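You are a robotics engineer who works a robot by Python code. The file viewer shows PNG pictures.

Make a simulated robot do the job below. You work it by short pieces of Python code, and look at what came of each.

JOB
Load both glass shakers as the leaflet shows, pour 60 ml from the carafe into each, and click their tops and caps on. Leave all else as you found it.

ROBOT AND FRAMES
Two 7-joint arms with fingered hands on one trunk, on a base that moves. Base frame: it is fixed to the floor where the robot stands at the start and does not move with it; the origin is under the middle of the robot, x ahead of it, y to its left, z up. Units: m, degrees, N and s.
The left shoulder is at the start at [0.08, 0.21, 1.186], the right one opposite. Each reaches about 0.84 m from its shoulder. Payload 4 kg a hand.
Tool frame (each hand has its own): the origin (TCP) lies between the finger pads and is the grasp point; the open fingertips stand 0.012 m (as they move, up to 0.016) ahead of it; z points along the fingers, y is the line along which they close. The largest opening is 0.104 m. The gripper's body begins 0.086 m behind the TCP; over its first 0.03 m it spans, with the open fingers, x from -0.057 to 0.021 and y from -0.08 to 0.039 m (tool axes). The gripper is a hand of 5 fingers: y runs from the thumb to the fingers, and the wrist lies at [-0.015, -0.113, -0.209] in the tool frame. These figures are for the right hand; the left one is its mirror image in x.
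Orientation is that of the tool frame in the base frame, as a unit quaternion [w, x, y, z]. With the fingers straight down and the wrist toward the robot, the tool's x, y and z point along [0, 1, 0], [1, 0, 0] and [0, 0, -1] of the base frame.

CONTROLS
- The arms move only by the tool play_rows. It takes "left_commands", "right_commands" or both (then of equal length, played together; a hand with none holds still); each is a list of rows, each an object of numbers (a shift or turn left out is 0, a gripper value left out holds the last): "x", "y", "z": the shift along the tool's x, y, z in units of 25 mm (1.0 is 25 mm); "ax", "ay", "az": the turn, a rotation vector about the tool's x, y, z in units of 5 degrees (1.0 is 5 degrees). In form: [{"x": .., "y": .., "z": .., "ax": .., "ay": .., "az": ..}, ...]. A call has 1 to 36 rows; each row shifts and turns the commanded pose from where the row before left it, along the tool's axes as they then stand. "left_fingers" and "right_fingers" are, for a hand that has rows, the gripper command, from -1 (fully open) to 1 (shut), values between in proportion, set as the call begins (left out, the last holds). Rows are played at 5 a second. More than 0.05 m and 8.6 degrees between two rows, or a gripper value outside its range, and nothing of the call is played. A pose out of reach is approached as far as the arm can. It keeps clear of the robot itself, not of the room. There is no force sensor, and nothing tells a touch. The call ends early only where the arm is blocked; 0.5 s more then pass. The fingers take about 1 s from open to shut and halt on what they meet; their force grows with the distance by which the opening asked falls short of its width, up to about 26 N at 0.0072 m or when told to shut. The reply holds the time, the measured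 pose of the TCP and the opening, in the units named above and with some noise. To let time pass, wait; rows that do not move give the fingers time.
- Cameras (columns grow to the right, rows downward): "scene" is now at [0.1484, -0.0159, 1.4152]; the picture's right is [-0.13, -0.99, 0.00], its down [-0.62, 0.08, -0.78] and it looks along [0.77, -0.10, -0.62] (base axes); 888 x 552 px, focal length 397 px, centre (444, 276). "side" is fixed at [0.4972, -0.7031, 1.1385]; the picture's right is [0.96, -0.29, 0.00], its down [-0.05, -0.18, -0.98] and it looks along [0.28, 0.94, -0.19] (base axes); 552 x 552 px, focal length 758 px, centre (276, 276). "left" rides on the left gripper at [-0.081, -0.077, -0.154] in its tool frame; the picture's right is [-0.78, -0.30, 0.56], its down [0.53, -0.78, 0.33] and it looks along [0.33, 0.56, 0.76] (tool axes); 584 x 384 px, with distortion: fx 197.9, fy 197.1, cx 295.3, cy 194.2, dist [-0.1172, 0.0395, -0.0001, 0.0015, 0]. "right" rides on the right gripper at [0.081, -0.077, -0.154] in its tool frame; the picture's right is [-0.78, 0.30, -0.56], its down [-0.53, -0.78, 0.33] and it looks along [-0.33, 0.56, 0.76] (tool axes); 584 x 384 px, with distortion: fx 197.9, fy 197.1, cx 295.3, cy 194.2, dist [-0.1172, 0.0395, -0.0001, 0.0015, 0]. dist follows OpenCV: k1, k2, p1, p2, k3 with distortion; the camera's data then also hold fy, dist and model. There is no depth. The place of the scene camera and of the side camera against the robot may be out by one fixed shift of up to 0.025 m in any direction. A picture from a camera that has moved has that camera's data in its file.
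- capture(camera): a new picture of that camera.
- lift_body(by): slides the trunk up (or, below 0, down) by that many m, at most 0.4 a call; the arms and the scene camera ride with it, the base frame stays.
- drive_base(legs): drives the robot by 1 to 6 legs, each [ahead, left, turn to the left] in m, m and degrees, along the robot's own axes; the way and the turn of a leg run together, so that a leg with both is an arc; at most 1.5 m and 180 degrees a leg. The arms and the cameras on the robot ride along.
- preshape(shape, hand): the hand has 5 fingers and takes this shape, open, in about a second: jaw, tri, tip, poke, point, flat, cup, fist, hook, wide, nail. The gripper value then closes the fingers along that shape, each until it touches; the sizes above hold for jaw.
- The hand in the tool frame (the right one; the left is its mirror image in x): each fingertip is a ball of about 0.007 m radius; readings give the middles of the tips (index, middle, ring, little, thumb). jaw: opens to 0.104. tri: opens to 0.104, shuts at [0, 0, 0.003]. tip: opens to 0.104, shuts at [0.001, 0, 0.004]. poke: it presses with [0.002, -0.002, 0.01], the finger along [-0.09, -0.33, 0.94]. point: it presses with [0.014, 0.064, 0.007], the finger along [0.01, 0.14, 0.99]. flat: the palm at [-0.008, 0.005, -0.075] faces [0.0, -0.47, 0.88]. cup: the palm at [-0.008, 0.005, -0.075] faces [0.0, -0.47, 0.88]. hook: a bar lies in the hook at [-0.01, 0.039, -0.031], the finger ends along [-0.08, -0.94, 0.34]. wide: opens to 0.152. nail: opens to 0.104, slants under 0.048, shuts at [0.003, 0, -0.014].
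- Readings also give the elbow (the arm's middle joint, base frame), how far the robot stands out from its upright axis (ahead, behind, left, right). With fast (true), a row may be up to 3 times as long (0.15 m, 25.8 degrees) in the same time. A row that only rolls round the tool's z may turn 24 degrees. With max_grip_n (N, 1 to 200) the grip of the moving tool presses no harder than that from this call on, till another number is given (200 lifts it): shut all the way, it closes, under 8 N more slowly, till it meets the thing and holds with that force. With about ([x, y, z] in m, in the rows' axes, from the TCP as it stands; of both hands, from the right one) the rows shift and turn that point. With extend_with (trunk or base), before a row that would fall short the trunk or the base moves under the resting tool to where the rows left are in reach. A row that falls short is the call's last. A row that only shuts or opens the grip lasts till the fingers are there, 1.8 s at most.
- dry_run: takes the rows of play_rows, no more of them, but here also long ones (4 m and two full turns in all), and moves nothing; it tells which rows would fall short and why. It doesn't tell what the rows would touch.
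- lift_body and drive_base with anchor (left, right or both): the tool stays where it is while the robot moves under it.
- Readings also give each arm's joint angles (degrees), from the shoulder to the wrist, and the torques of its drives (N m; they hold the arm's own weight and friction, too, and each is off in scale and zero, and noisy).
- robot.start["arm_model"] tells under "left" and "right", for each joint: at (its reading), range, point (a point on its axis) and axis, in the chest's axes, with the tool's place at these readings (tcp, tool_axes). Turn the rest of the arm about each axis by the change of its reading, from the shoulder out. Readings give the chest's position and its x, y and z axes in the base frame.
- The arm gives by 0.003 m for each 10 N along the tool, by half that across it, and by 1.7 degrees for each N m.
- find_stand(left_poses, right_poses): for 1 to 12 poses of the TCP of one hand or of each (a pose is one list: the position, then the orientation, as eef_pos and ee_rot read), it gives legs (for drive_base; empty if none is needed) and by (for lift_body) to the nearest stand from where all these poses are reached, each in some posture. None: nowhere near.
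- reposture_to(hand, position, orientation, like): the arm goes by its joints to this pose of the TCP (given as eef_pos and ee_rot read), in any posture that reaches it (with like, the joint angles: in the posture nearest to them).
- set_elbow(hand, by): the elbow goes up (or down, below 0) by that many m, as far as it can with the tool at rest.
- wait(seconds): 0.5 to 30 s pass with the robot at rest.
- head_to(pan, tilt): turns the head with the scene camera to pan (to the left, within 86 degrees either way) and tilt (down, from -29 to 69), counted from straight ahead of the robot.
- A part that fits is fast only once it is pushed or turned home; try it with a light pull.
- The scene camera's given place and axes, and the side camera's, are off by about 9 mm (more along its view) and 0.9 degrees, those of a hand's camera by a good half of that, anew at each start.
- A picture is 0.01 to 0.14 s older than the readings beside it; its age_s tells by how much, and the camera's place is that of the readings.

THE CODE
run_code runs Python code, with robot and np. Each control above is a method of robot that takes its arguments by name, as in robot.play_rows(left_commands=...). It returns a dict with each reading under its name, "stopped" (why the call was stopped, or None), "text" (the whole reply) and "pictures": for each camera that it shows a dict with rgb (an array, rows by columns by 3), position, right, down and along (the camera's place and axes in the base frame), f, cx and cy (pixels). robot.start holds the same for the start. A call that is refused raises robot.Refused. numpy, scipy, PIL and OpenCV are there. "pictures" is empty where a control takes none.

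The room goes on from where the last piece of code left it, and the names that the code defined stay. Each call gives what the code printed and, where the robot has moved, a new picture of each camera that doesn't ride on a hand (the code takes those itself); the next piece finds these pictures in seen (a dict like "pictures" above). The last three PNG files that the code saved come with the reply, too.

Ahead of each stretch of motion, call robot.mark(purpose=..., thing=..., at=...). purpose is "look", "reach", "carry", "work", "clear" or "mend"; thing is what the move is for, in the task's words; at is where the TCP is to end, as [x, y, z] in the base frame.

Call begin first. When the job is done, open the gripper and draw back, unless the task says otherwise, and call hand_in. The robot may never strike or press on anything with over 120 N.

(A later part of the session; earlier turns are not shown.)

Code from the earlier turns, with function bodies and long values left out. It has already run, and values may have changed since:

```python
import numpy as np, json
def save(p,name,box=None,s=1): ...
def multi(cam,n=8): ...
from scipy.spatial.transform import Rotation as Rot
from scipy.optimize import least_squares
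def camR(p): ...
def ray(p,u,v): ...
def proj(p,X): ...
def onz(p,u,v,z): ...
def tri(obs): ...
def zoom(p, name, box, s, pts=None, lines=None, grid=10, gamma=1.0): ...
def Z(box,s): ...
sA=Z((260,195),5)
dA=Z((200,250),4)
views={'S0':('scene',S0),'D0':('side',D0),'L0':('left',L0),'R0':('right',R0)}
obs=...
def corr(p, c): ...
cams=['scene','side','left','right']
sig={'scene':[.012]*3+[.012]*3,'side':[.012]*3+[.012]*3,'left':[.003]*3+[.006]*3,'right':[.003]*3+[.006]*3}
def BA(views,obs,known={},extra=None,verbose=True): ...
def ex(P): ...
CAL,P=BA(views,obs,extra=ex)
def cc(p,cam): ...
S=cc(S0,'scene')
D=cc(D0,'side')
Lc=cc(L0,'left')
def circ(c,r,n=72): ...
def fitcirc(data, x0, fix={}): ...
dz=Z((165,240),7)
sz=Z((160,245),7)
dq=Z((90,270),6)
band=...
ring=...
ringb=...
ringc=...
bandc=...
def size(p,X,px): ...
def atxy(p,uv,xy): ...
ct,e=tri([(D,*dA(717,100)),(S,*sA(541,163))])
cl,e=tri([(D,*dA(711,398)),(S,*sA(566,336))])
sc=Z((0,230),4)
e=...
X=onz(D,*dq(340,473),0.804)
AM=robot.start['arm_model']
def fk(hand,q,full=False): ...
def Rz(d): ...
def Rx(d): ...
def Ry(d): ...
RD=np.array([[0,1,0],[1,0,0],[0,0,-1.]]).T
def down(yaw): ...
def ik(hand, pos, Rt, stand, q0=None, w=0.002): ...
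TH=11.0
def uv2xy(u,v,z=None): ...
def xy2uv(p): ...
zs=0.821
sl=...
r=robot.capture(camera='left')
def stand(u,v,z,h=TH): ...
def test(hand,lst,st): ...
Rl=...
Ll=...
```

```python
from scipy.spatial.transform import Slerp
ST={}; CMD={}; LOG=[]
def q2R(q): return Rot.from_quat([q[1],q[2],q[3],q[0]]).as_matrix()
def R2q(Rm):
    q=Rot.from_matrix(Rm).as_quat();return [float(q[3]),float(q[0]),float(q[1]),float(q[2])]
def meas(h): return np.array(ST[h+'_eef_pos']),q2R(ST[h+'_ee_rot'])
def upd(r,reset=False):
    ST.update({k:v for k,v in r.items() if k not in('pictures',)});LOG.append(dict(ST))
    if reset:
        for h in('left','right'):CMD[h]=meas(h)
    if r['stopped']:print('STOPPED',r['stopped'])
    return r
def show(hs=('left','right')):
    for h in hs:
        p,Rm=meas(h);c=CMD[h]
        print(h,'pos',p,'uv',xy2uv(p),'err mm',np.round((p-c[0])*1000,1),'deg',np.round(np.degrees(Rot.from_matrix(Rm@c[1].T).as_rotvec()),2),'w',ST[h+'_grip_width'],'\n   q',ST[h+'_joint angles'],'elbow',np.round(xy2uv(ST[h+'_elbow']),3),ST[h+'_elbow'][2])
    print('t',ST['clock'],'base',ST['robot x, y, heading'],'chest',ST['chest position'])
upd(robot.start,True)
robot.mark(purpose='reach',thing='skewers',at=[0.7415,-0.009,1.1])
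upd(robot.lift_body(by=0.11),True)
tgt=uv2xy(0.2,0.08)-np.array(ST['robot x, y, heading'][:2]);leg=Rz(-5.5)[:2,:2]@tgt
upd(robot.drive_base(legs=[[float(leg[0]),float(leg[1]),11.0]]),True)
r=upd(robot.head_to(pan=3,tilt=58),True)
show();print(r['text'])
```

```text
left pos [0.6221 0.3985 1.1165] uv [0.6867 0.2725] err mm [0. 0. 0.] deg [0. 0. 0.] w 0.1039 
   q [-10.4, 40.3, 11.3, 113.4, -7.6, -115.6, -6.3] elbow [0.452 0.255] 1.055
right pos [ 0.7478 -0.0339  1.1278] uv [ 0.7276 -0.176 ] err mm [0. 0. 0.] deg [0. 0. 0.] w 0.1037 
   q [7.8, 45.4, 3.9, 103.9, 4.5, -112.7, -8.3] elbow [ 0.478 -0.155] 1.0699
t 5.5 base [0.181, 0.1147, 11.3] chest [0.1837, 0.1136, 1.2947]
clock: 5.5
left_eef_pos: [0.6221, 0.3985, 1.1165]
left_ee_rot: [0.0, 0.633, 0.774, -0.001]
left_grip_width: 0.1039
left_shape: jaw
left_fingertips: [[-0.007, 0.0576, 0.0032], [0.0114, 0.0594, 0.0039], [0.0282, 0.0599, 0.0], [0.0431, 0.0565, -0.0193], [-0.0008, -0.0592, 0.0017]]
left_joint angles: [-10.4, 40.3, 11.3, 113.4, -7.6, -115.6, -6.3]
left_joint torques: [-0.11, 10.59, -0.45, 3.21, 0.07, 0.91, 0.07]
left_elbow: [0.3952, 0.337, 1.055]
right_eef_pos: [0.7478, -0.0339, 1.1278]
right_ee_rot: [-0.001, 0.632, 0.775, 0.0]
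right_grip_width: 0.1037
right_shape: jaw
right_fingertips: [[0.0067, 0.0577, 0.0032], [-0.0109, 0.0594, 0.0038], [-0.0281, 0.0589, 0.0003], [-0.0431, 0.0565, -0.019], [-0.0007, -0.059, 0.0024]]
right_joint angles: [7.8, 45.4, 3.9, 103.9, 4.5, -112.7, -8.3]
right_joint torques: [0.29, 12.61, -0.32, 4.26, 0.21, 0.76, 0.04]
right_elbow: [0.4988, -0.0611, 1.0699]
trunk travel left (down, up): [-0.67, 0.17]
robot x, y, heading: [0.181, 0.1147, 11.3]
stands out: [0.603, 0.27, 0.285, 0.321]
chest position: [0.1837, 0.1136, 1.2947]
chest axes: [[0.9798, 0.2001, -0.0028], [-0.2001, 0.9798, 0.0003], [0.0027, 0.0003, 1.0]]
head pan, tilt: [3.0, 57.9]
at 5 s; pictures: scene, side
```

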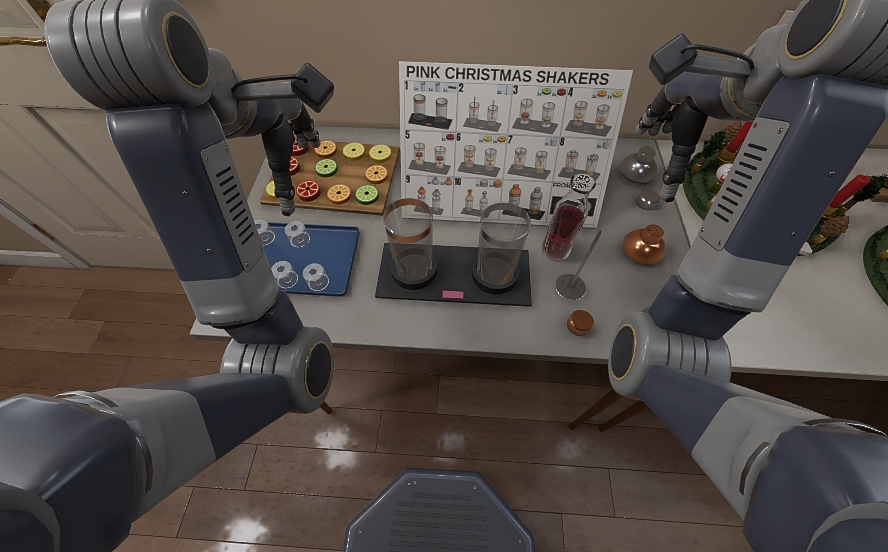

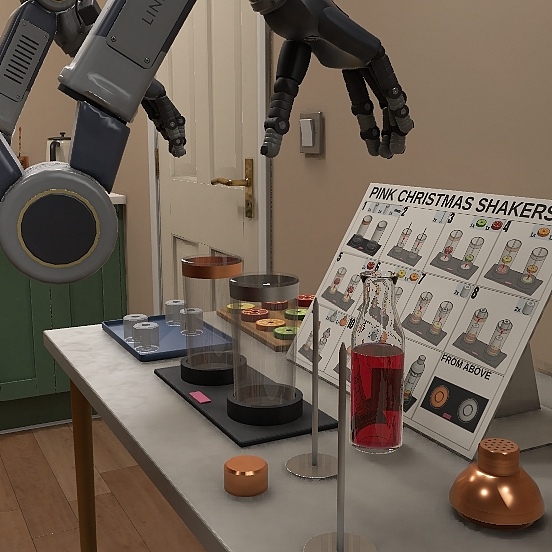

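```python
S1=multi('scene',8);D1=multi('side',8);L1=multi('left',8);R1=multi('right',8)
ST1=dict(ST)
def ov(p,cam,name,box,s,**k):
    q=cc(p,cam);pts=proj(q,np.array(list(P.values())))
    return zoom(q,name,box,s,pts=pts,**k)
ov(S1,'scene','a.png',(390,50,680,345),5)
ov(S1,'scene','b.png',(240,125,450,310),7)
save(R1,'c.png',s=2.5)
```

```text
at 5 s; pictures: a.png, b.png, c.png
```

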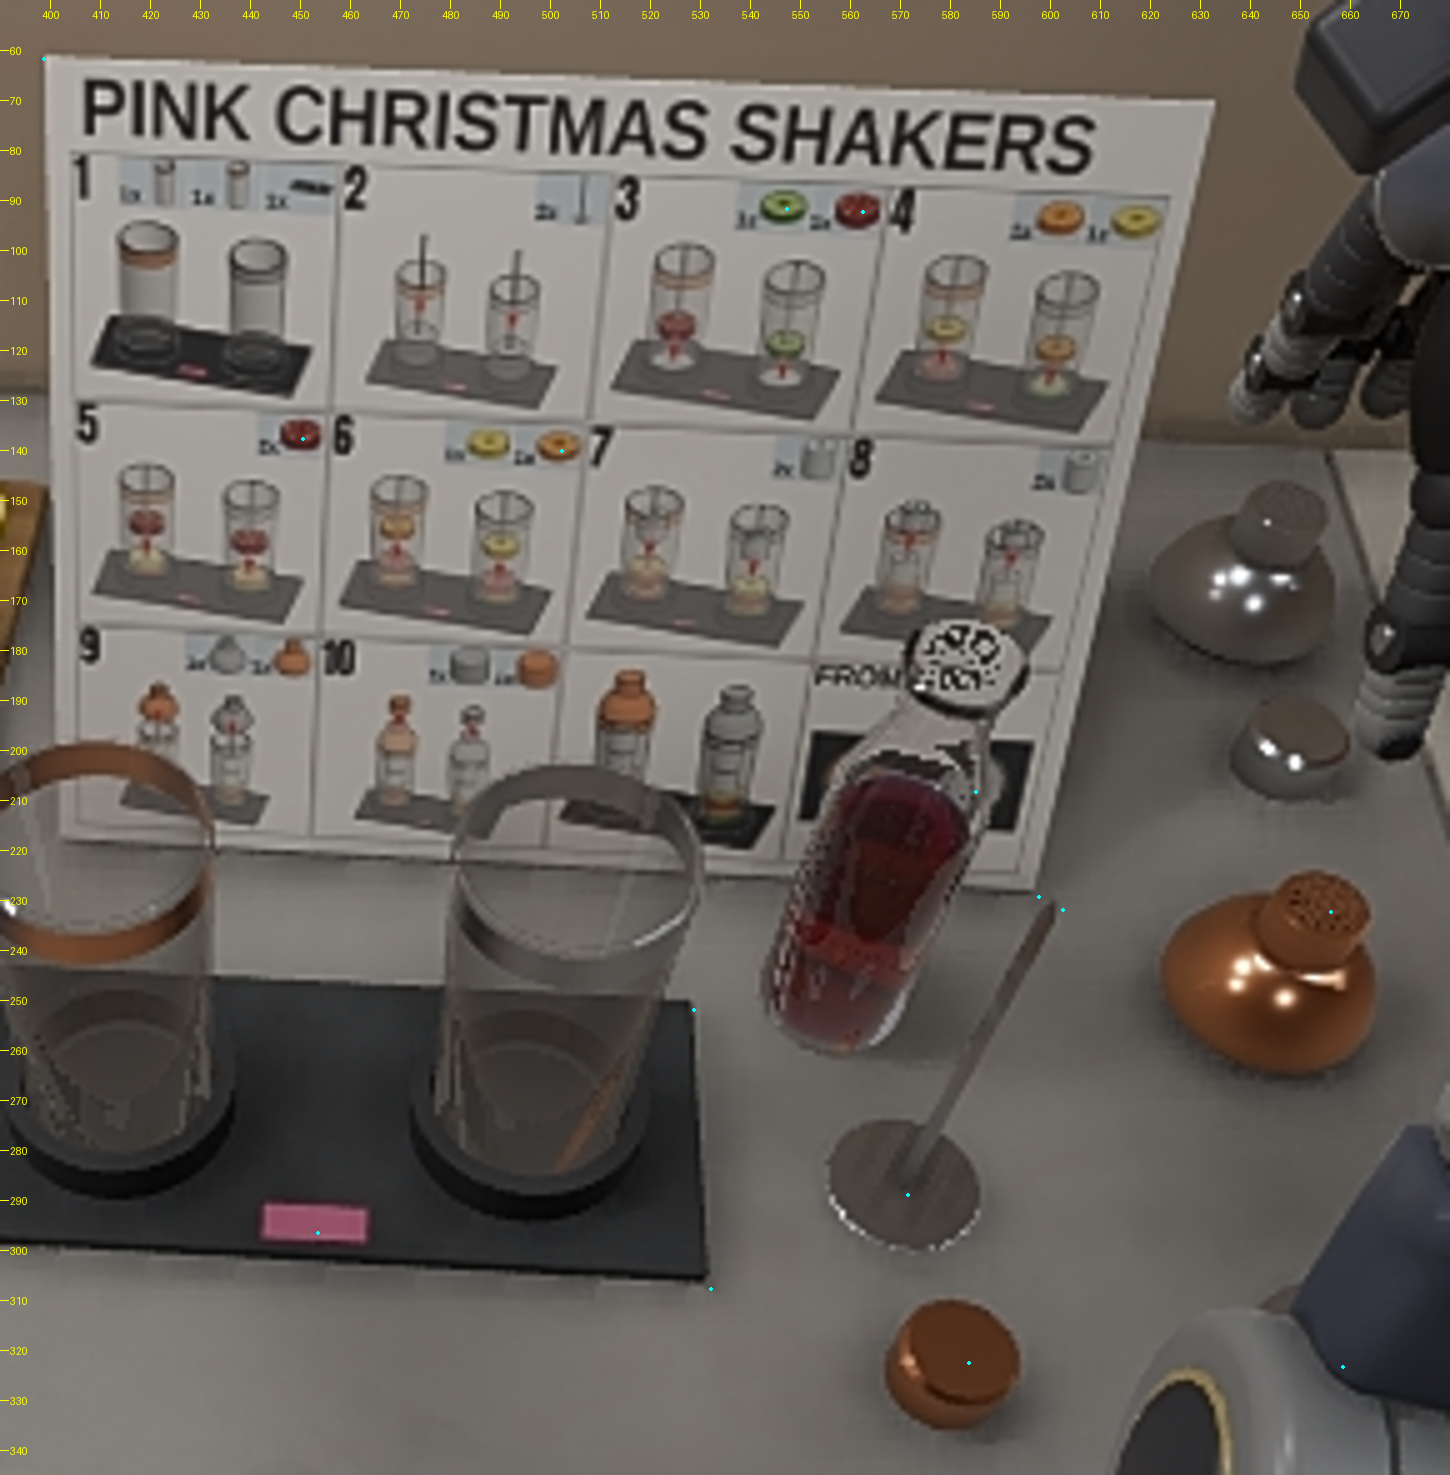

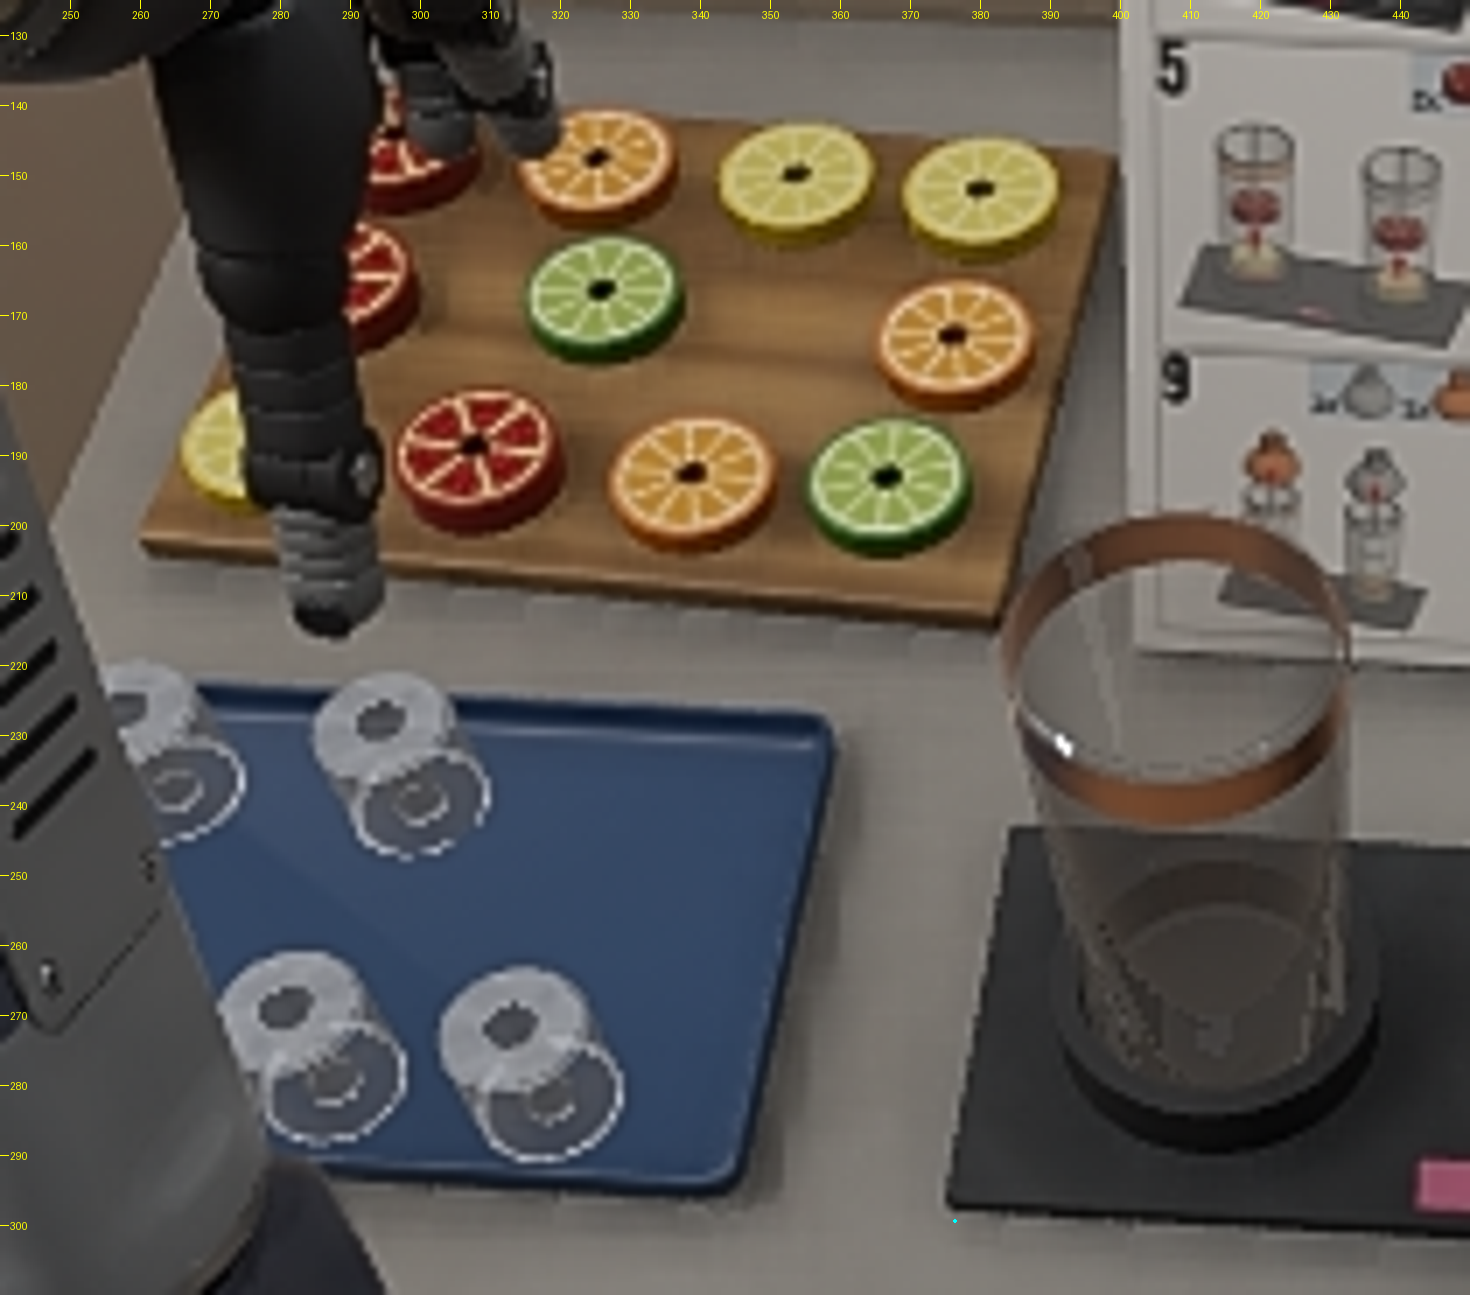

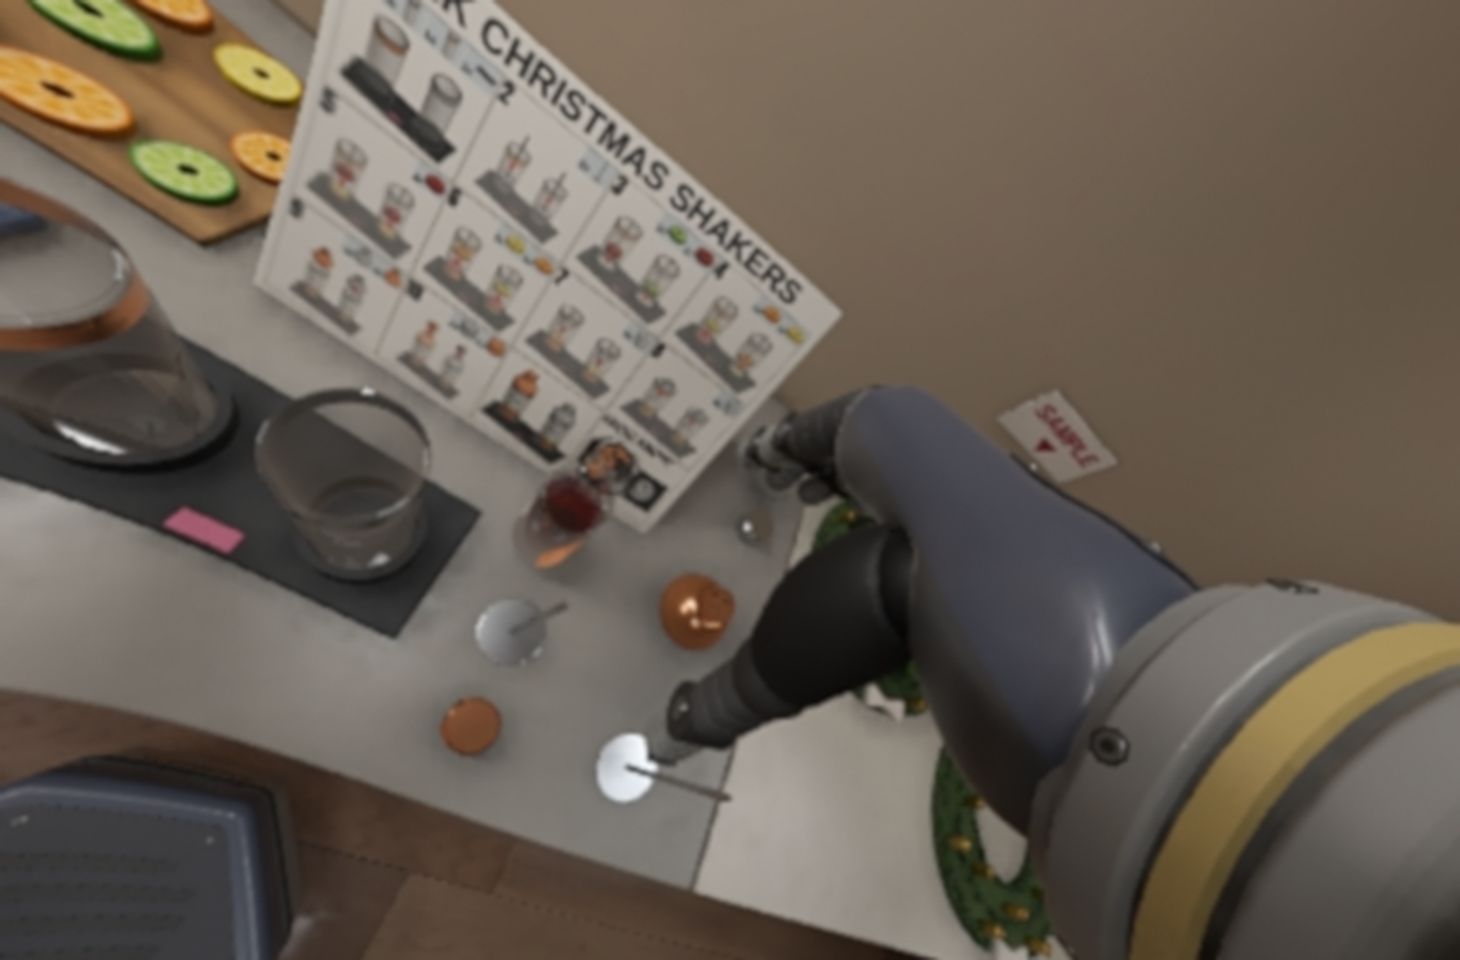

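```python
ov(R1,'right','a.png',(50,130,310,335),5.5)
ov(R1,'right','b.png',(0,0,345,160),4.3)
save(L1,'c.png',s=2.5)
```

```text
at 5 s; pictures: a.png, b.png, c.png
```

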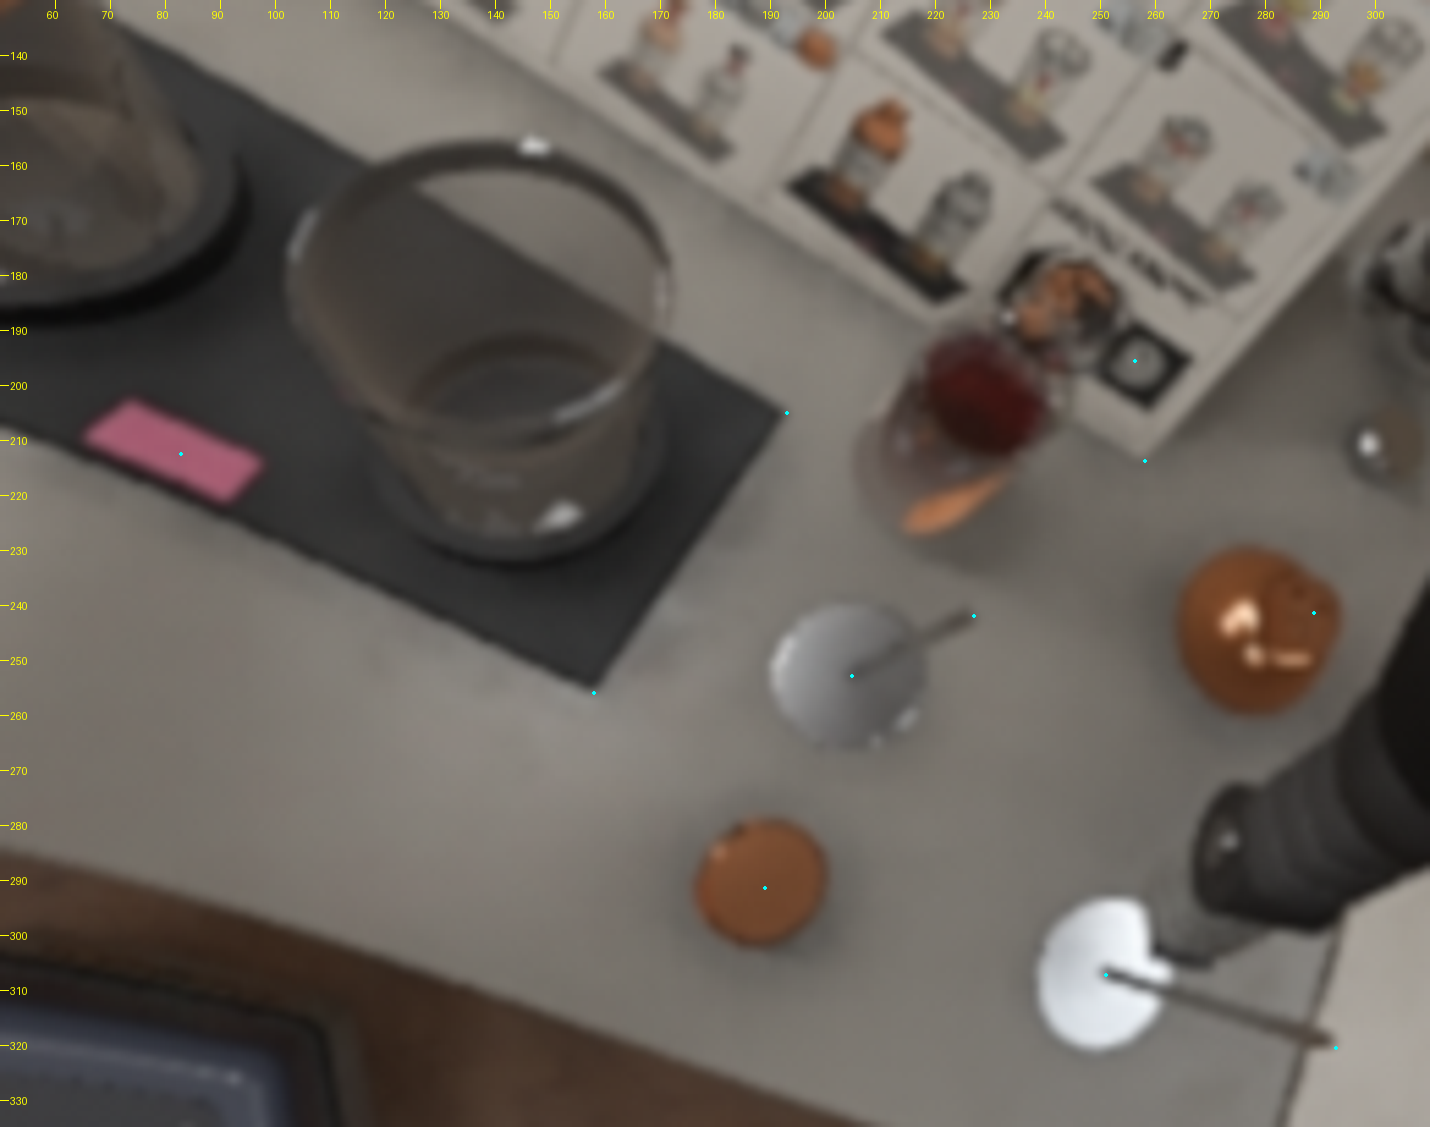

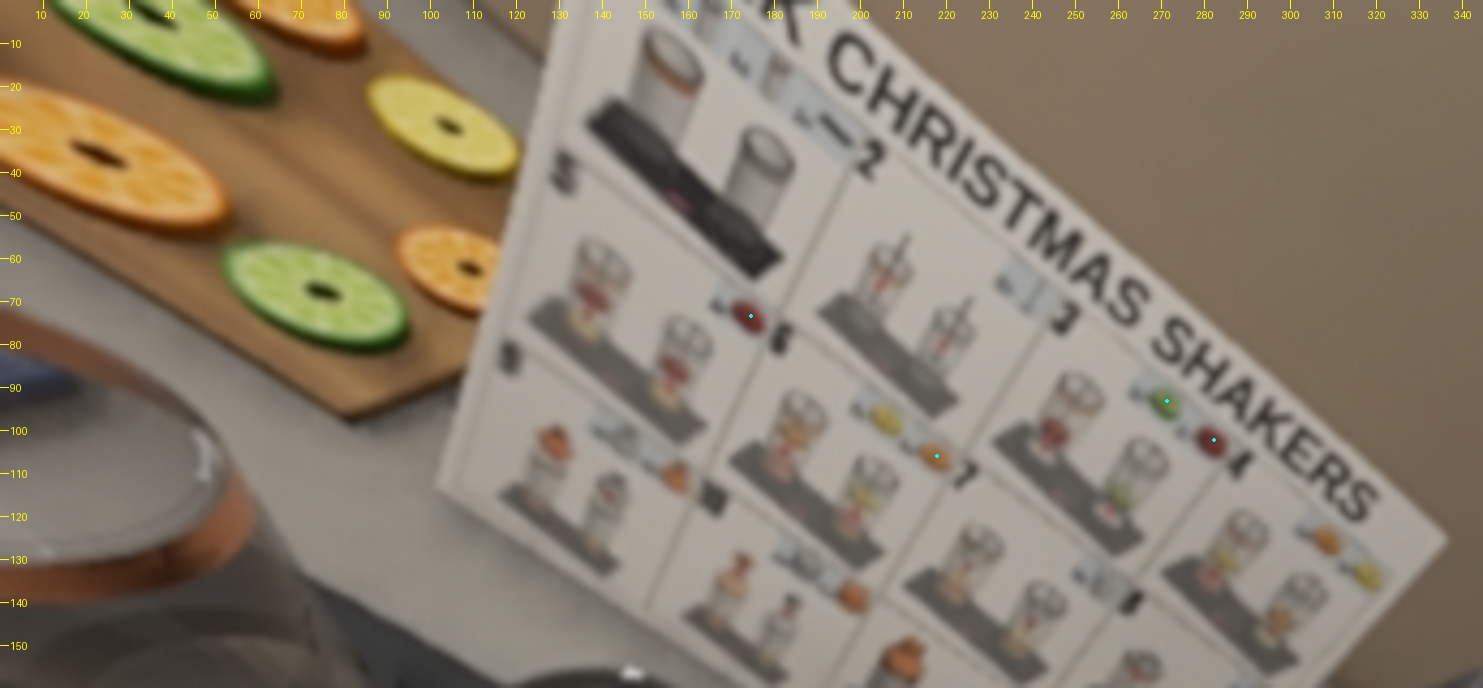

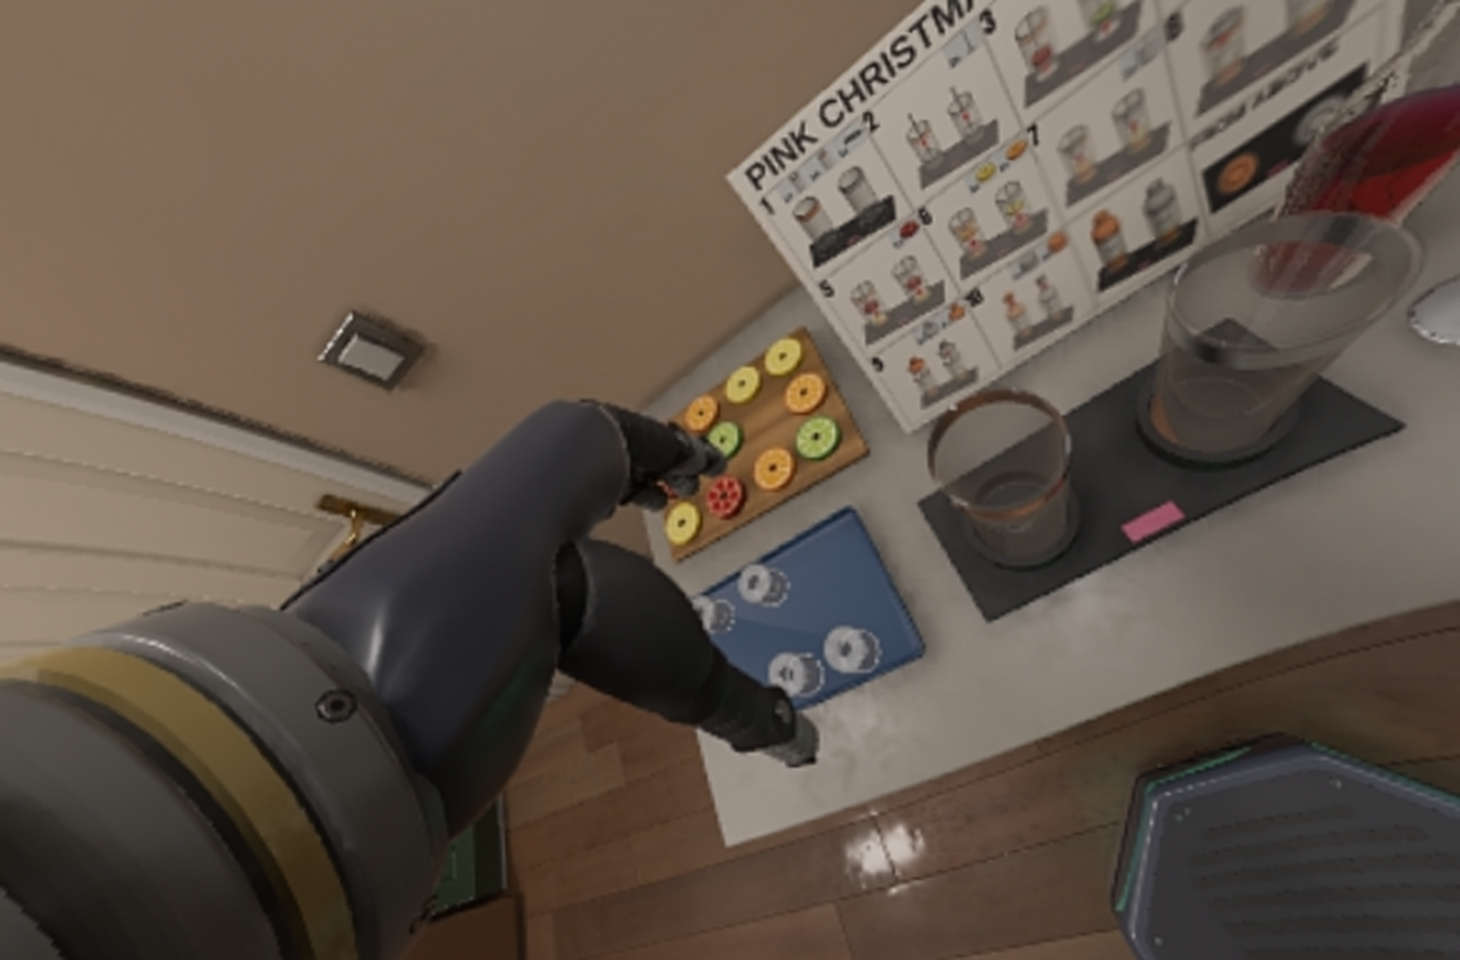

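```python
ov(L1,'left','a.png',(250,120,410,290),8)
ov(L1,'left','b.png',(280,40,584,260),4.8)
zoom(D1,'c.png',(95,245,335,380),6,gamma=0.8)
```

```text
at 5 s; pictures: a.png, b.png, c.png
```

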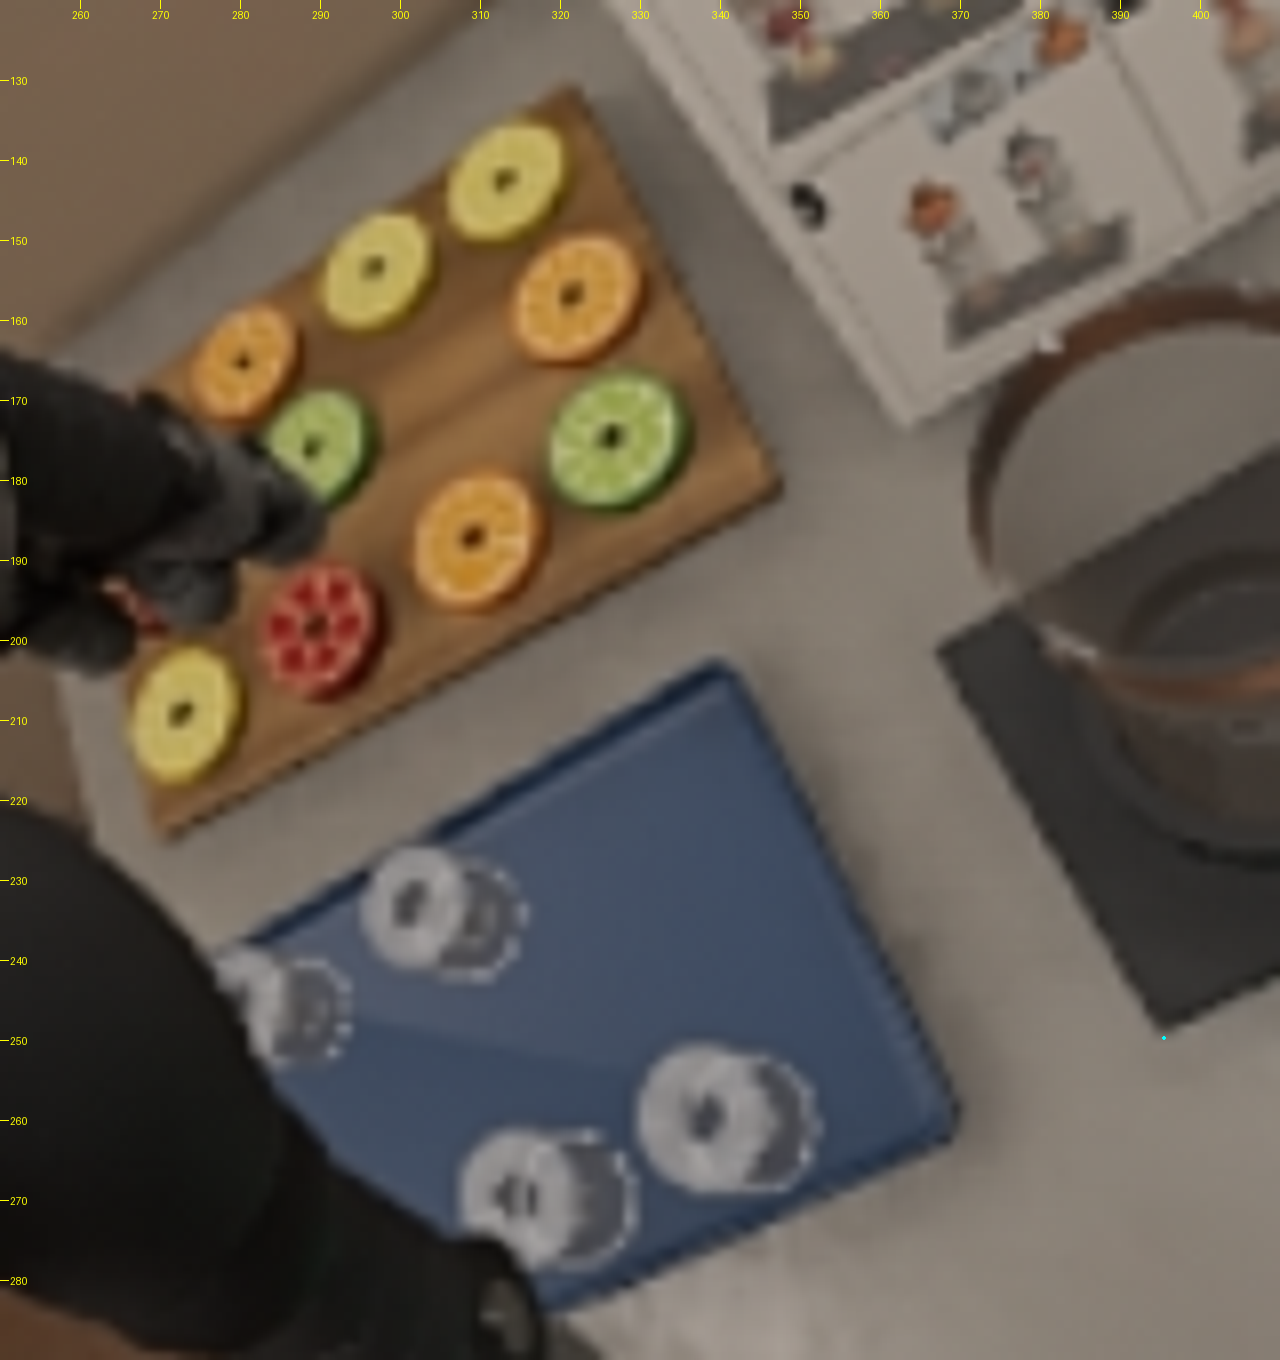

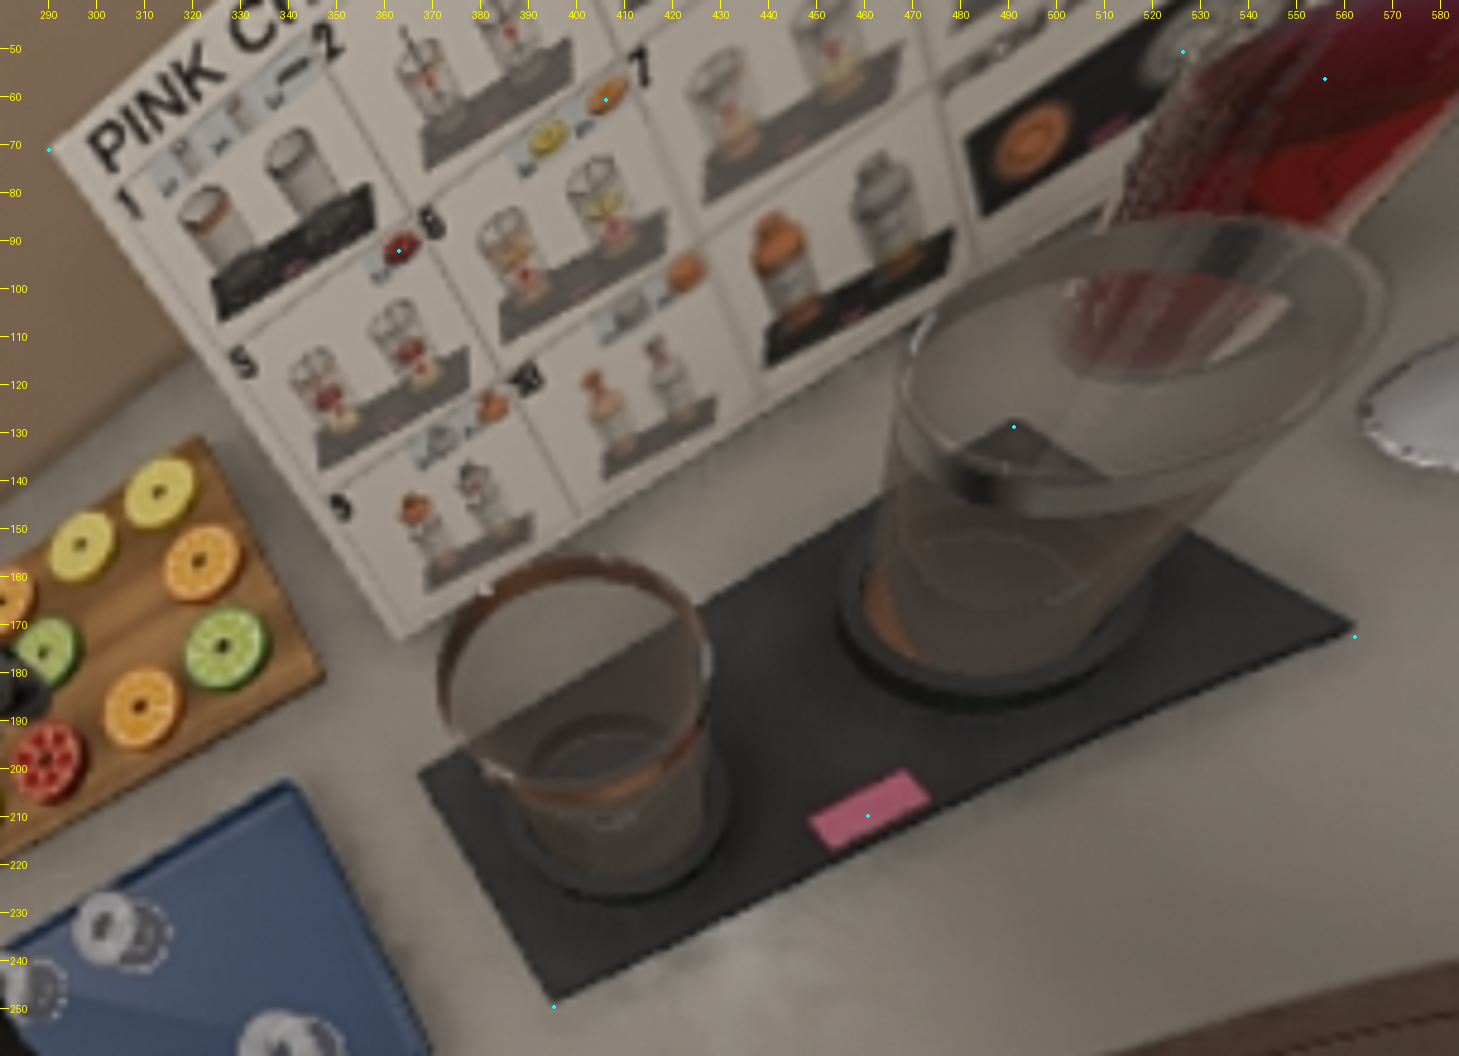

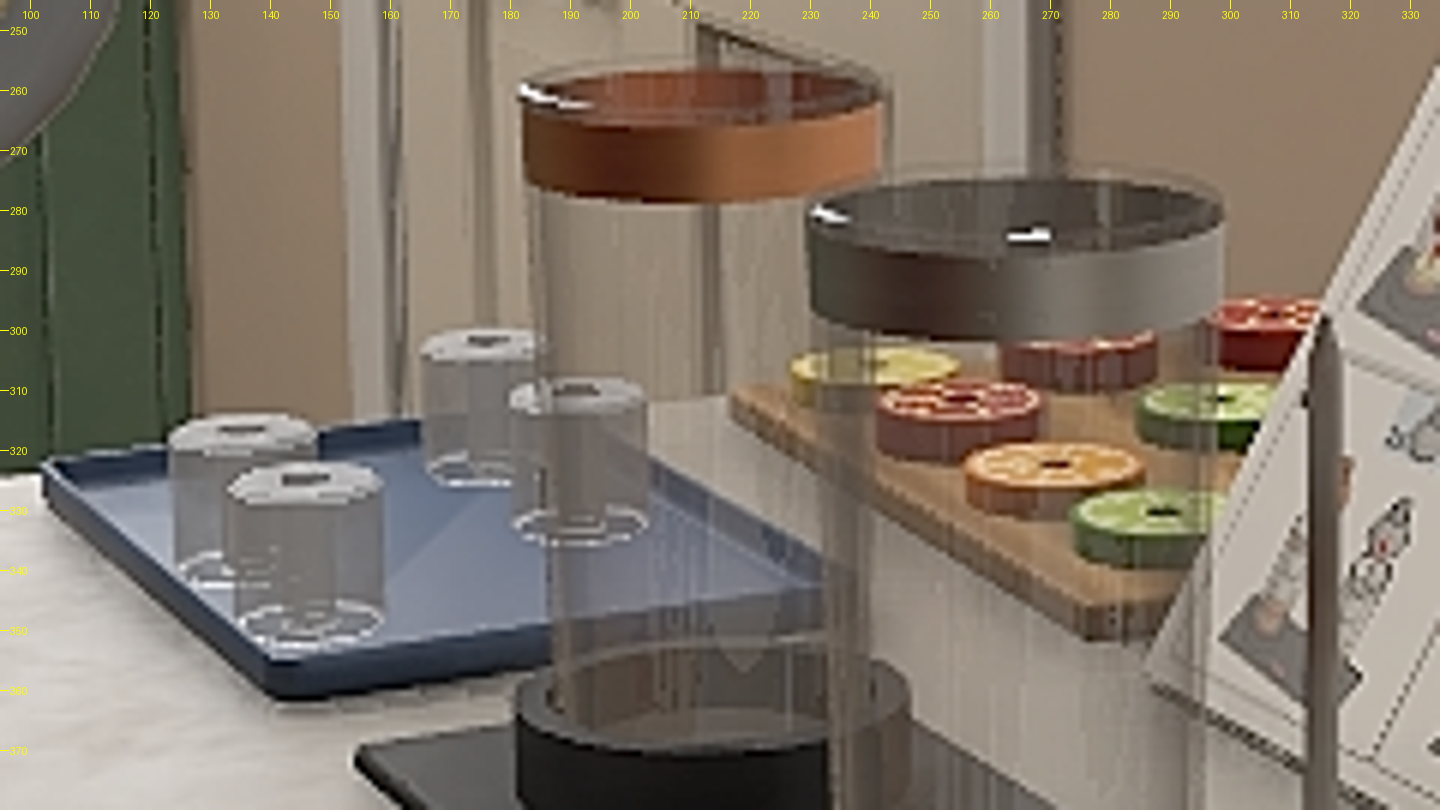

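```python
views.update({'S1':('scene',S1),'L1':('left',L1),'R1':('right',R1)})
s1=Z((390,50),5);s2=Z((240,125),7);r1=Z((50,130),5.5);r2=Z((0,0),4.3);l1=Z((250,120),8);l2=Z((280,40),4.8);d1=Z((95,245),6)
def add(n,**k): obs.setdefault(n,{}).update(k)
add('Abase',S1=s1(904,1184),R1=r1(849,674)); add('Atip',S1=s1(1055,898),R1=r1(975,613))
add('Bbase',R1=r1(1104,972));add('Btip',R1=r1(1336,1045))
add('cap',S1=s1(961,1350),R1=r1(762,884));add('ctop',S1=s1(1323,903))
add('matFR',S1=s1(707,1277),R1=r1(595,690),L1=l2(1357,625));add('matBR',S1=s1(692,1000),R1=r1(788,411),L1=l2(1019,417))
add('matFL',S1=s2(946,1203),L1=l2(555,1000));add('matBL',S1=s2(1009,828),L1=l2(417,774))
add('leafBR',S1=s1(1034,887),R1=r1(1143,459));add('leafTL',S1=s1(44,56),L1=l2(51,146))
add('leafTR',S1=s1(1216,100),R1=r2(1451,539));add('leafBL',S1=s1(61,838),R1=r2(436,489),L1=l2(400,641),D0=d1(1145,682))
add('pink',S1=s1(315,1222),R1=r1(174,450),L1=l2(869,810))
add('i3lime',S1=s1(783,206),R1=r2(1164,403));add('i3red',S1=s1(857,210),R1=r2(1211,441));add('i5red',S1=s1(300,434),R1=r2(748,317),L1=l2(400,247));add('i6or',S1=s1(558,445),R1=r2(935,456),L1=l2(607,95))
add('abvsteel',R1=r1(1137,360))
add('limeF',S1=s2(886,476),L1=l1(611,436),R1=r2(323,291),D0=d1(1163,512))
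add('orangeF',S1=s2(692,473),L1=l1(473,537),R1=r2(97,155),D0=d1(1055,465))
add('redF',S1=s2(474,446),L1=l1(317,626),D0=d1(962,399))
add('lemonF',L1=l1(181,713),D0=d1(875,363))
add('orangeR',S1=s2(953,335),L1=l1(572,295),R1=r2(471,269))
add('limeB',S1=s2(601,290),L1=l1(312,447),D0=d1(1222,399),S0=sc(523,238))
add('lemonR',S1=s2(980,188),L1=l1(505,179),S0=sc(770,141))
add('lemonM',S1=s2(796,174),L1=l1(374,267),R1=r2(449,126),S0=sc(651,158))
add('orangeB',S1=s2(597,158),L1=l1(243,361),S0=sc(520,177))
add('redB',S1=s2(393,133),D0=d1(1274,315))
add('ice1',S1=s2(510,1026),L1=l1(705,1117),D0=d1(305,479))
add('ice2',S1=s2(286,1008),L1=l1(516,1197),D0=d1(243,429))
add('ice4',S1=s2(381,720),L1=l1(411,904),D0=d1(577,389))
add('ice3',S1=s2(122,709),D0=d1(488,341))
add('boardFR',S1=s2(996,609),L1=l1(783,483),R1=r2(347,413),D0=d1(1085,608))
add('boardBR',S1=s2(1118,156),L1=l1(573,84))
add('boardFL',S1=s2(140,539),L1=l1(164,836),D0=d1(730,392))
add('stop',S0=sA(876,79),S1=s1(1284,506));add('scap',S0=sA(939,234),S1=s1(1299,731))
add('carafe',S0=sA(541,163),D0=dA(717,100),S1=s1(967,664),R1=r1(1062,303))
from scipy.sparse import lil_matrix
def BA2(views,obs,extra=None,verbose=True,sv=(0.0005,0.001),only=None):
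    names=list(obs);vn=list(views)
    X0=[tri([(views[v][1],*uv) for v,uv in obs[n].items()])[0] for n in names]
    nv=len(vn);o0=27+6*nv
    x0=np.r_[np.zeros(o0),np.ravel(X0)]
    idx={v:[i for i,n in enumerate(names) if v in obs[n]] for v in vn}
    uvs={v:np.array([obs[names[i]][v] for i in idx[v]]) for v in vn}
    def f(x,det=False):
        C={c:x[6*i:6*i+6] for i,c in enumerate(cams)};C['shift']=x[24:27]
        X=x[o0:].reshape(-1,3);P=dict(zip(names,X));r=[];D={};V={}
        for j,v in enumerate(vn):
            c,p=views[v];dv=x[27+6*j:33+6*j]
            q=corr(p,C[c]+dv)
            if c=='scene':q['position']=q['position']+C['shift']
            V[v]=q
            e=proj(q,X[idx[v]])-uvs[v];r.append(e.ravel()/0.35)
            r.append(dv/np.repeat(sv,3)*(100 if c=='side' else 1))
            if det:
                for i,ee in zip(idx[v],e):D[(names[i],v)]=ee
        for c in cams:r.append(C[c]/sig[c])
        r.append(C['shift']/0.012)
        if extra:r.append(extra(P))
        return (C,P,D,V) if det else np.concatenate(r)
    s=least_squares(f,x0,loss='soft_l1',f_scale=2,x_scale=0.001)
    C,P,D,V=f(s.x,True)
    if verbose:
        for c in C:print(c,C[c][:3]*1000,np.degrees(C[c][3:]))
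        for j,v in enumerate(vn):print(v,np.round(s.x[27+6*j:30+6*j]*1000,1),np.round(np.degrees(s.x[30+6*j:33+6*j]),2))
        for n in P:
            if only is None or n in only:print(n,P[n],xy2uv(P[n]),'maxres %.1f'%max(np.abs(D[(n,v)]).max() for v in obs[n]))
    return C,P,V
sig['scene']=[.005,.005,.008]+[.01]*3
CAL,P,V=BA2(views,obs,extra=ex)
def cc(p,cam):
    q=corr(p,CAL[cam])
    if cam=='scene':q['position']=q['position']+CAL['shift']
    return q
```

```text
scene [-2.7352  3.4853 12.7443] [-0.204   0.0506  0.1445]
side [ 0.6284  0.3904 -1.2695] [ 0.1395 -0.1163  0.144 ]
left [-2.5647  1.1695  0.2314] [0.0957 0.3378 0.188 ]
right [1.1756 0.3449 1.2679] [0.1224 0.2972 0.1913]
shift [  1.2865 -15.888   -4.9541] []
S0 [ 0.  -0.1  0.1] [-0.01 -0.02 -0.01]
D0 [ 0.  0. -0.] [ 0. -0.  0.]
L0 [ 0.1 -0.2 -0.2] [ 0.02  0.04 -0.05]
R0 [-0.1 -0.1 -0. ] [ 0.01 -0.02  0.01]
S1 [-0.   0.1 -0.1] [0.   0.02 0.01]
L1 [-0.1  0.2  0.2] [-0.02 -0.03  0.06]
R1 [0.2 0.1 0.1] [-0.    0.03 -0.  ]
Abase [ 0.7434 -0.0106  0.8014] [ 0.7277 -0.1522] maxres 0.3
Atip [ 0.7437 -0.0107  0.9791] [ 0.728  -0.1524] maxres 0.4
Bbase [ 0.7092 -0.1724  0.8016] [ 0.6633 -0.3045] maxres 0.4
Btip [ 0.7089 -0.1724  0.9791] [ 0.663  -0.3045] maxres 0.2
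cap [ 0.6646 -0.0326  0.8232] [ 0.6462 -0.1589] maxres 0.4
ctop [ 0.8718 -0.1452  0.8624] [ 0.8281 -0.3088] maxres 0.1
matFR [0.6828 0.058  0.8029] [ 0.6813 -0.0733] maxres 0.8
matBR [0.8085 0.0817 0.8036] [ 0.8093 -0.0741] maxres 0.5
matFL [0.6265 0.3503 0.8032] [0.6818 0.2244] maxres 0.4
leafBR [ 0.9034 -0.0516  0.8042] [ 0.877 -0.223] maxres 0.8
leafTL [0.9742 0.3885 1.0637] [1.0304 0.1955] maxres 0.3
pink [0.6655 0.2071 0.809 ] [0.6928 0.0763] maxres 0.3
tabFR [ 0.6525 -0.2945  0.7973] [ 0.5843 -0.4136] maxres 0.1
i3lime [1.0042 0.1165 1.0296] [ 1.008  -0.0773] maxres 0.3
i3red [1.0091 0.0895 1.0297] [ 1.0077 -0.1047] maxres 0.3
i5red [0.9298 0.28   0.9531] [0.9661 0.0975] maxres 0.4
i6or [0.9477 0.1807 0.9535] [ 0.9648 -0.0035] maxres 0.2
abvsteel [ 0.9187 -0.0132  0.843 ] [ 0.8993 -0.1882] maxres 0.6
matBL [0.7521 0.3759 0.8028] [0.81   0.2255] maxres 0.1
leafTR [ 1.064  -0.0274  1.0566] [ 1.0392 -0.2299] maxres 0.0
leafBL [0.8281 0.3615 0.8013] [0.8819 0.1968] maxres 0.4
limeF [0.8621 0.4528 0.8199] [0.9327 0.28  ] maxres 0.4
orangeF [0.8476 0.5132 0.82  ] [0.93  0.342] maxres 0.2
redF [0.8385 0.5819 0.824 ] [0.9342 0.4112] maxres 0.1
lemonF [0.8291 0.6518 0.8207] [0.9382 0.4816] maxres 0.0
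orangeR [0.9277 0.4538 0.8189] [0.9973 0.2685] maxres 0.1
limeB [0.9179 0.5733 0.8204] [1.0105 0.3876] maxres 0.3
lemonR [0.9961 0.4684 0.8192] [1.0672 0.2697] maxres 0.1
lemonM [0.9873 0.5322 0.8196] [1.0707 0.3341] maxres 0.2
orangeB [0.9778 0.6013 0.8196] [1.0745 0.4037] maxres 0.2
redB [0.9685 0.6725 0.8228] [1.079  0.4754] maxres 0.0
ice1 [0.6296 0.4693 0.8425] [0.7076 0.3406] maxres 0.3
ice2 [0.6202 0.5311 0.8423] [0.7101 0.403 ] maxres 0.1
ice4 [0.7165 0.5495 0.843 ] [0.8082 0.4026] maxres 0.3
ice3 [0.703  0.6245 0.8417] [0.8092 0.4789] maxres 0.1
boardFR [0.8256 0.4042 0.8089] [0.8875 0.2392] maxres 0.6
boardBR [1.0433 0.4357 0.8009] [1.1073 0.2286] maxres 0.2
boardFL [0.7879 0.6781 0.8081] [0.9029 0.5153] maxres 0.6
stop [ 1.1081 -0.1353  0.8573] [ 1.0619 -0.3443] maxres 0.1
scap [ 1.0073 -0.1557  0.8211] [ 0.9591 -0.3451] maxres 0.1
carafe [0.8285 0.0269 0.9902] [ 0.8184 -0.1317] maxres 0.9
at 5 s; pictures: none, as the robot has not moved
```

```python
Dv=V['D0'];Dv1=dict(Dv,rgb=D1['rgb'])
band=fitcirc([(Dv,[dz(*q) for q in [(455,290),(520,260),(600,247),(700,243),(800,247),(880,260),(937,285),(880,316),(800,329),(700,333),(600,329),(520,317)]]),
 (V['S0'],[sz(*q) for q in [(841,218),(860,175),(900,137),(960,108),(1040,93),(1100,98),(1150,122),(1150,228),(1100,265),(1020,290),(930,296),(870,270)]]),
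 (V['S1'],[s1(*q) for q in [(456,850),(475,805),(520,773),(570,765),(630,777),(680,815),(701,870),(640,950),(580,962),(520,948),(475,910)]])],[0.73,0.15,0.97,0.04]);print('band steel',band)
bandc=fitcirc([(Dv,[d1(*q) for q in [(522,102),(580,79),(700,69),(820,78),(882,100),(820,118),(700,127),(580,121)]]),
 (V['S0'],[sz(*q) for q in [(122,345),(150,305),(210,262),(290,230),(380,216),(450,225),(495,255)]]),
 (V['S1'],[s2(*q) for q in [(1001,650),(1030,578),(1100,527),(1180,513),(1260,530),(1325,585),(1350,650),(1300,737),(1180,786),(1080,762)]])],[0.70,0.29,0.97,0.04]);print('band cu',bandc)
SH={'st':band[0][:2].copy(),'cu':bandc[0][:2].copy()}
print(xy2uv(SH['st']),xy2uv(SH['cu']))
def shl(q): return [proj(q,circ([*SH[k],z],r)) for k in SH for z,r in [(0.969,0.0405),(0.829,0.0455)]]
zoom(V['L1'],'a.png',(360,75,584,235),6,lines=shl(V['L1']),gamma=.8)
zoom(V['R1'],'b.png',(0,60,200,245),6,lines=shl(V['R1']),gamma=.8)
zoom(V['S1'],'c.png',(375,190,540,300),8,lines=shl(V['S1']),gamma=.8)
```

```text
band steel (array([0.7316, 0.138 , 0.9687, 0.0405]), np.float64(0.37))
band cu (array([0.7021, 0.2955, 0.9685, 0.0409]), np.float64(0.38))
[ 0.7445 -0.0042] [0.7456 0.1561]
at 5 s; pictures: a.png, b.png, c.png
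```

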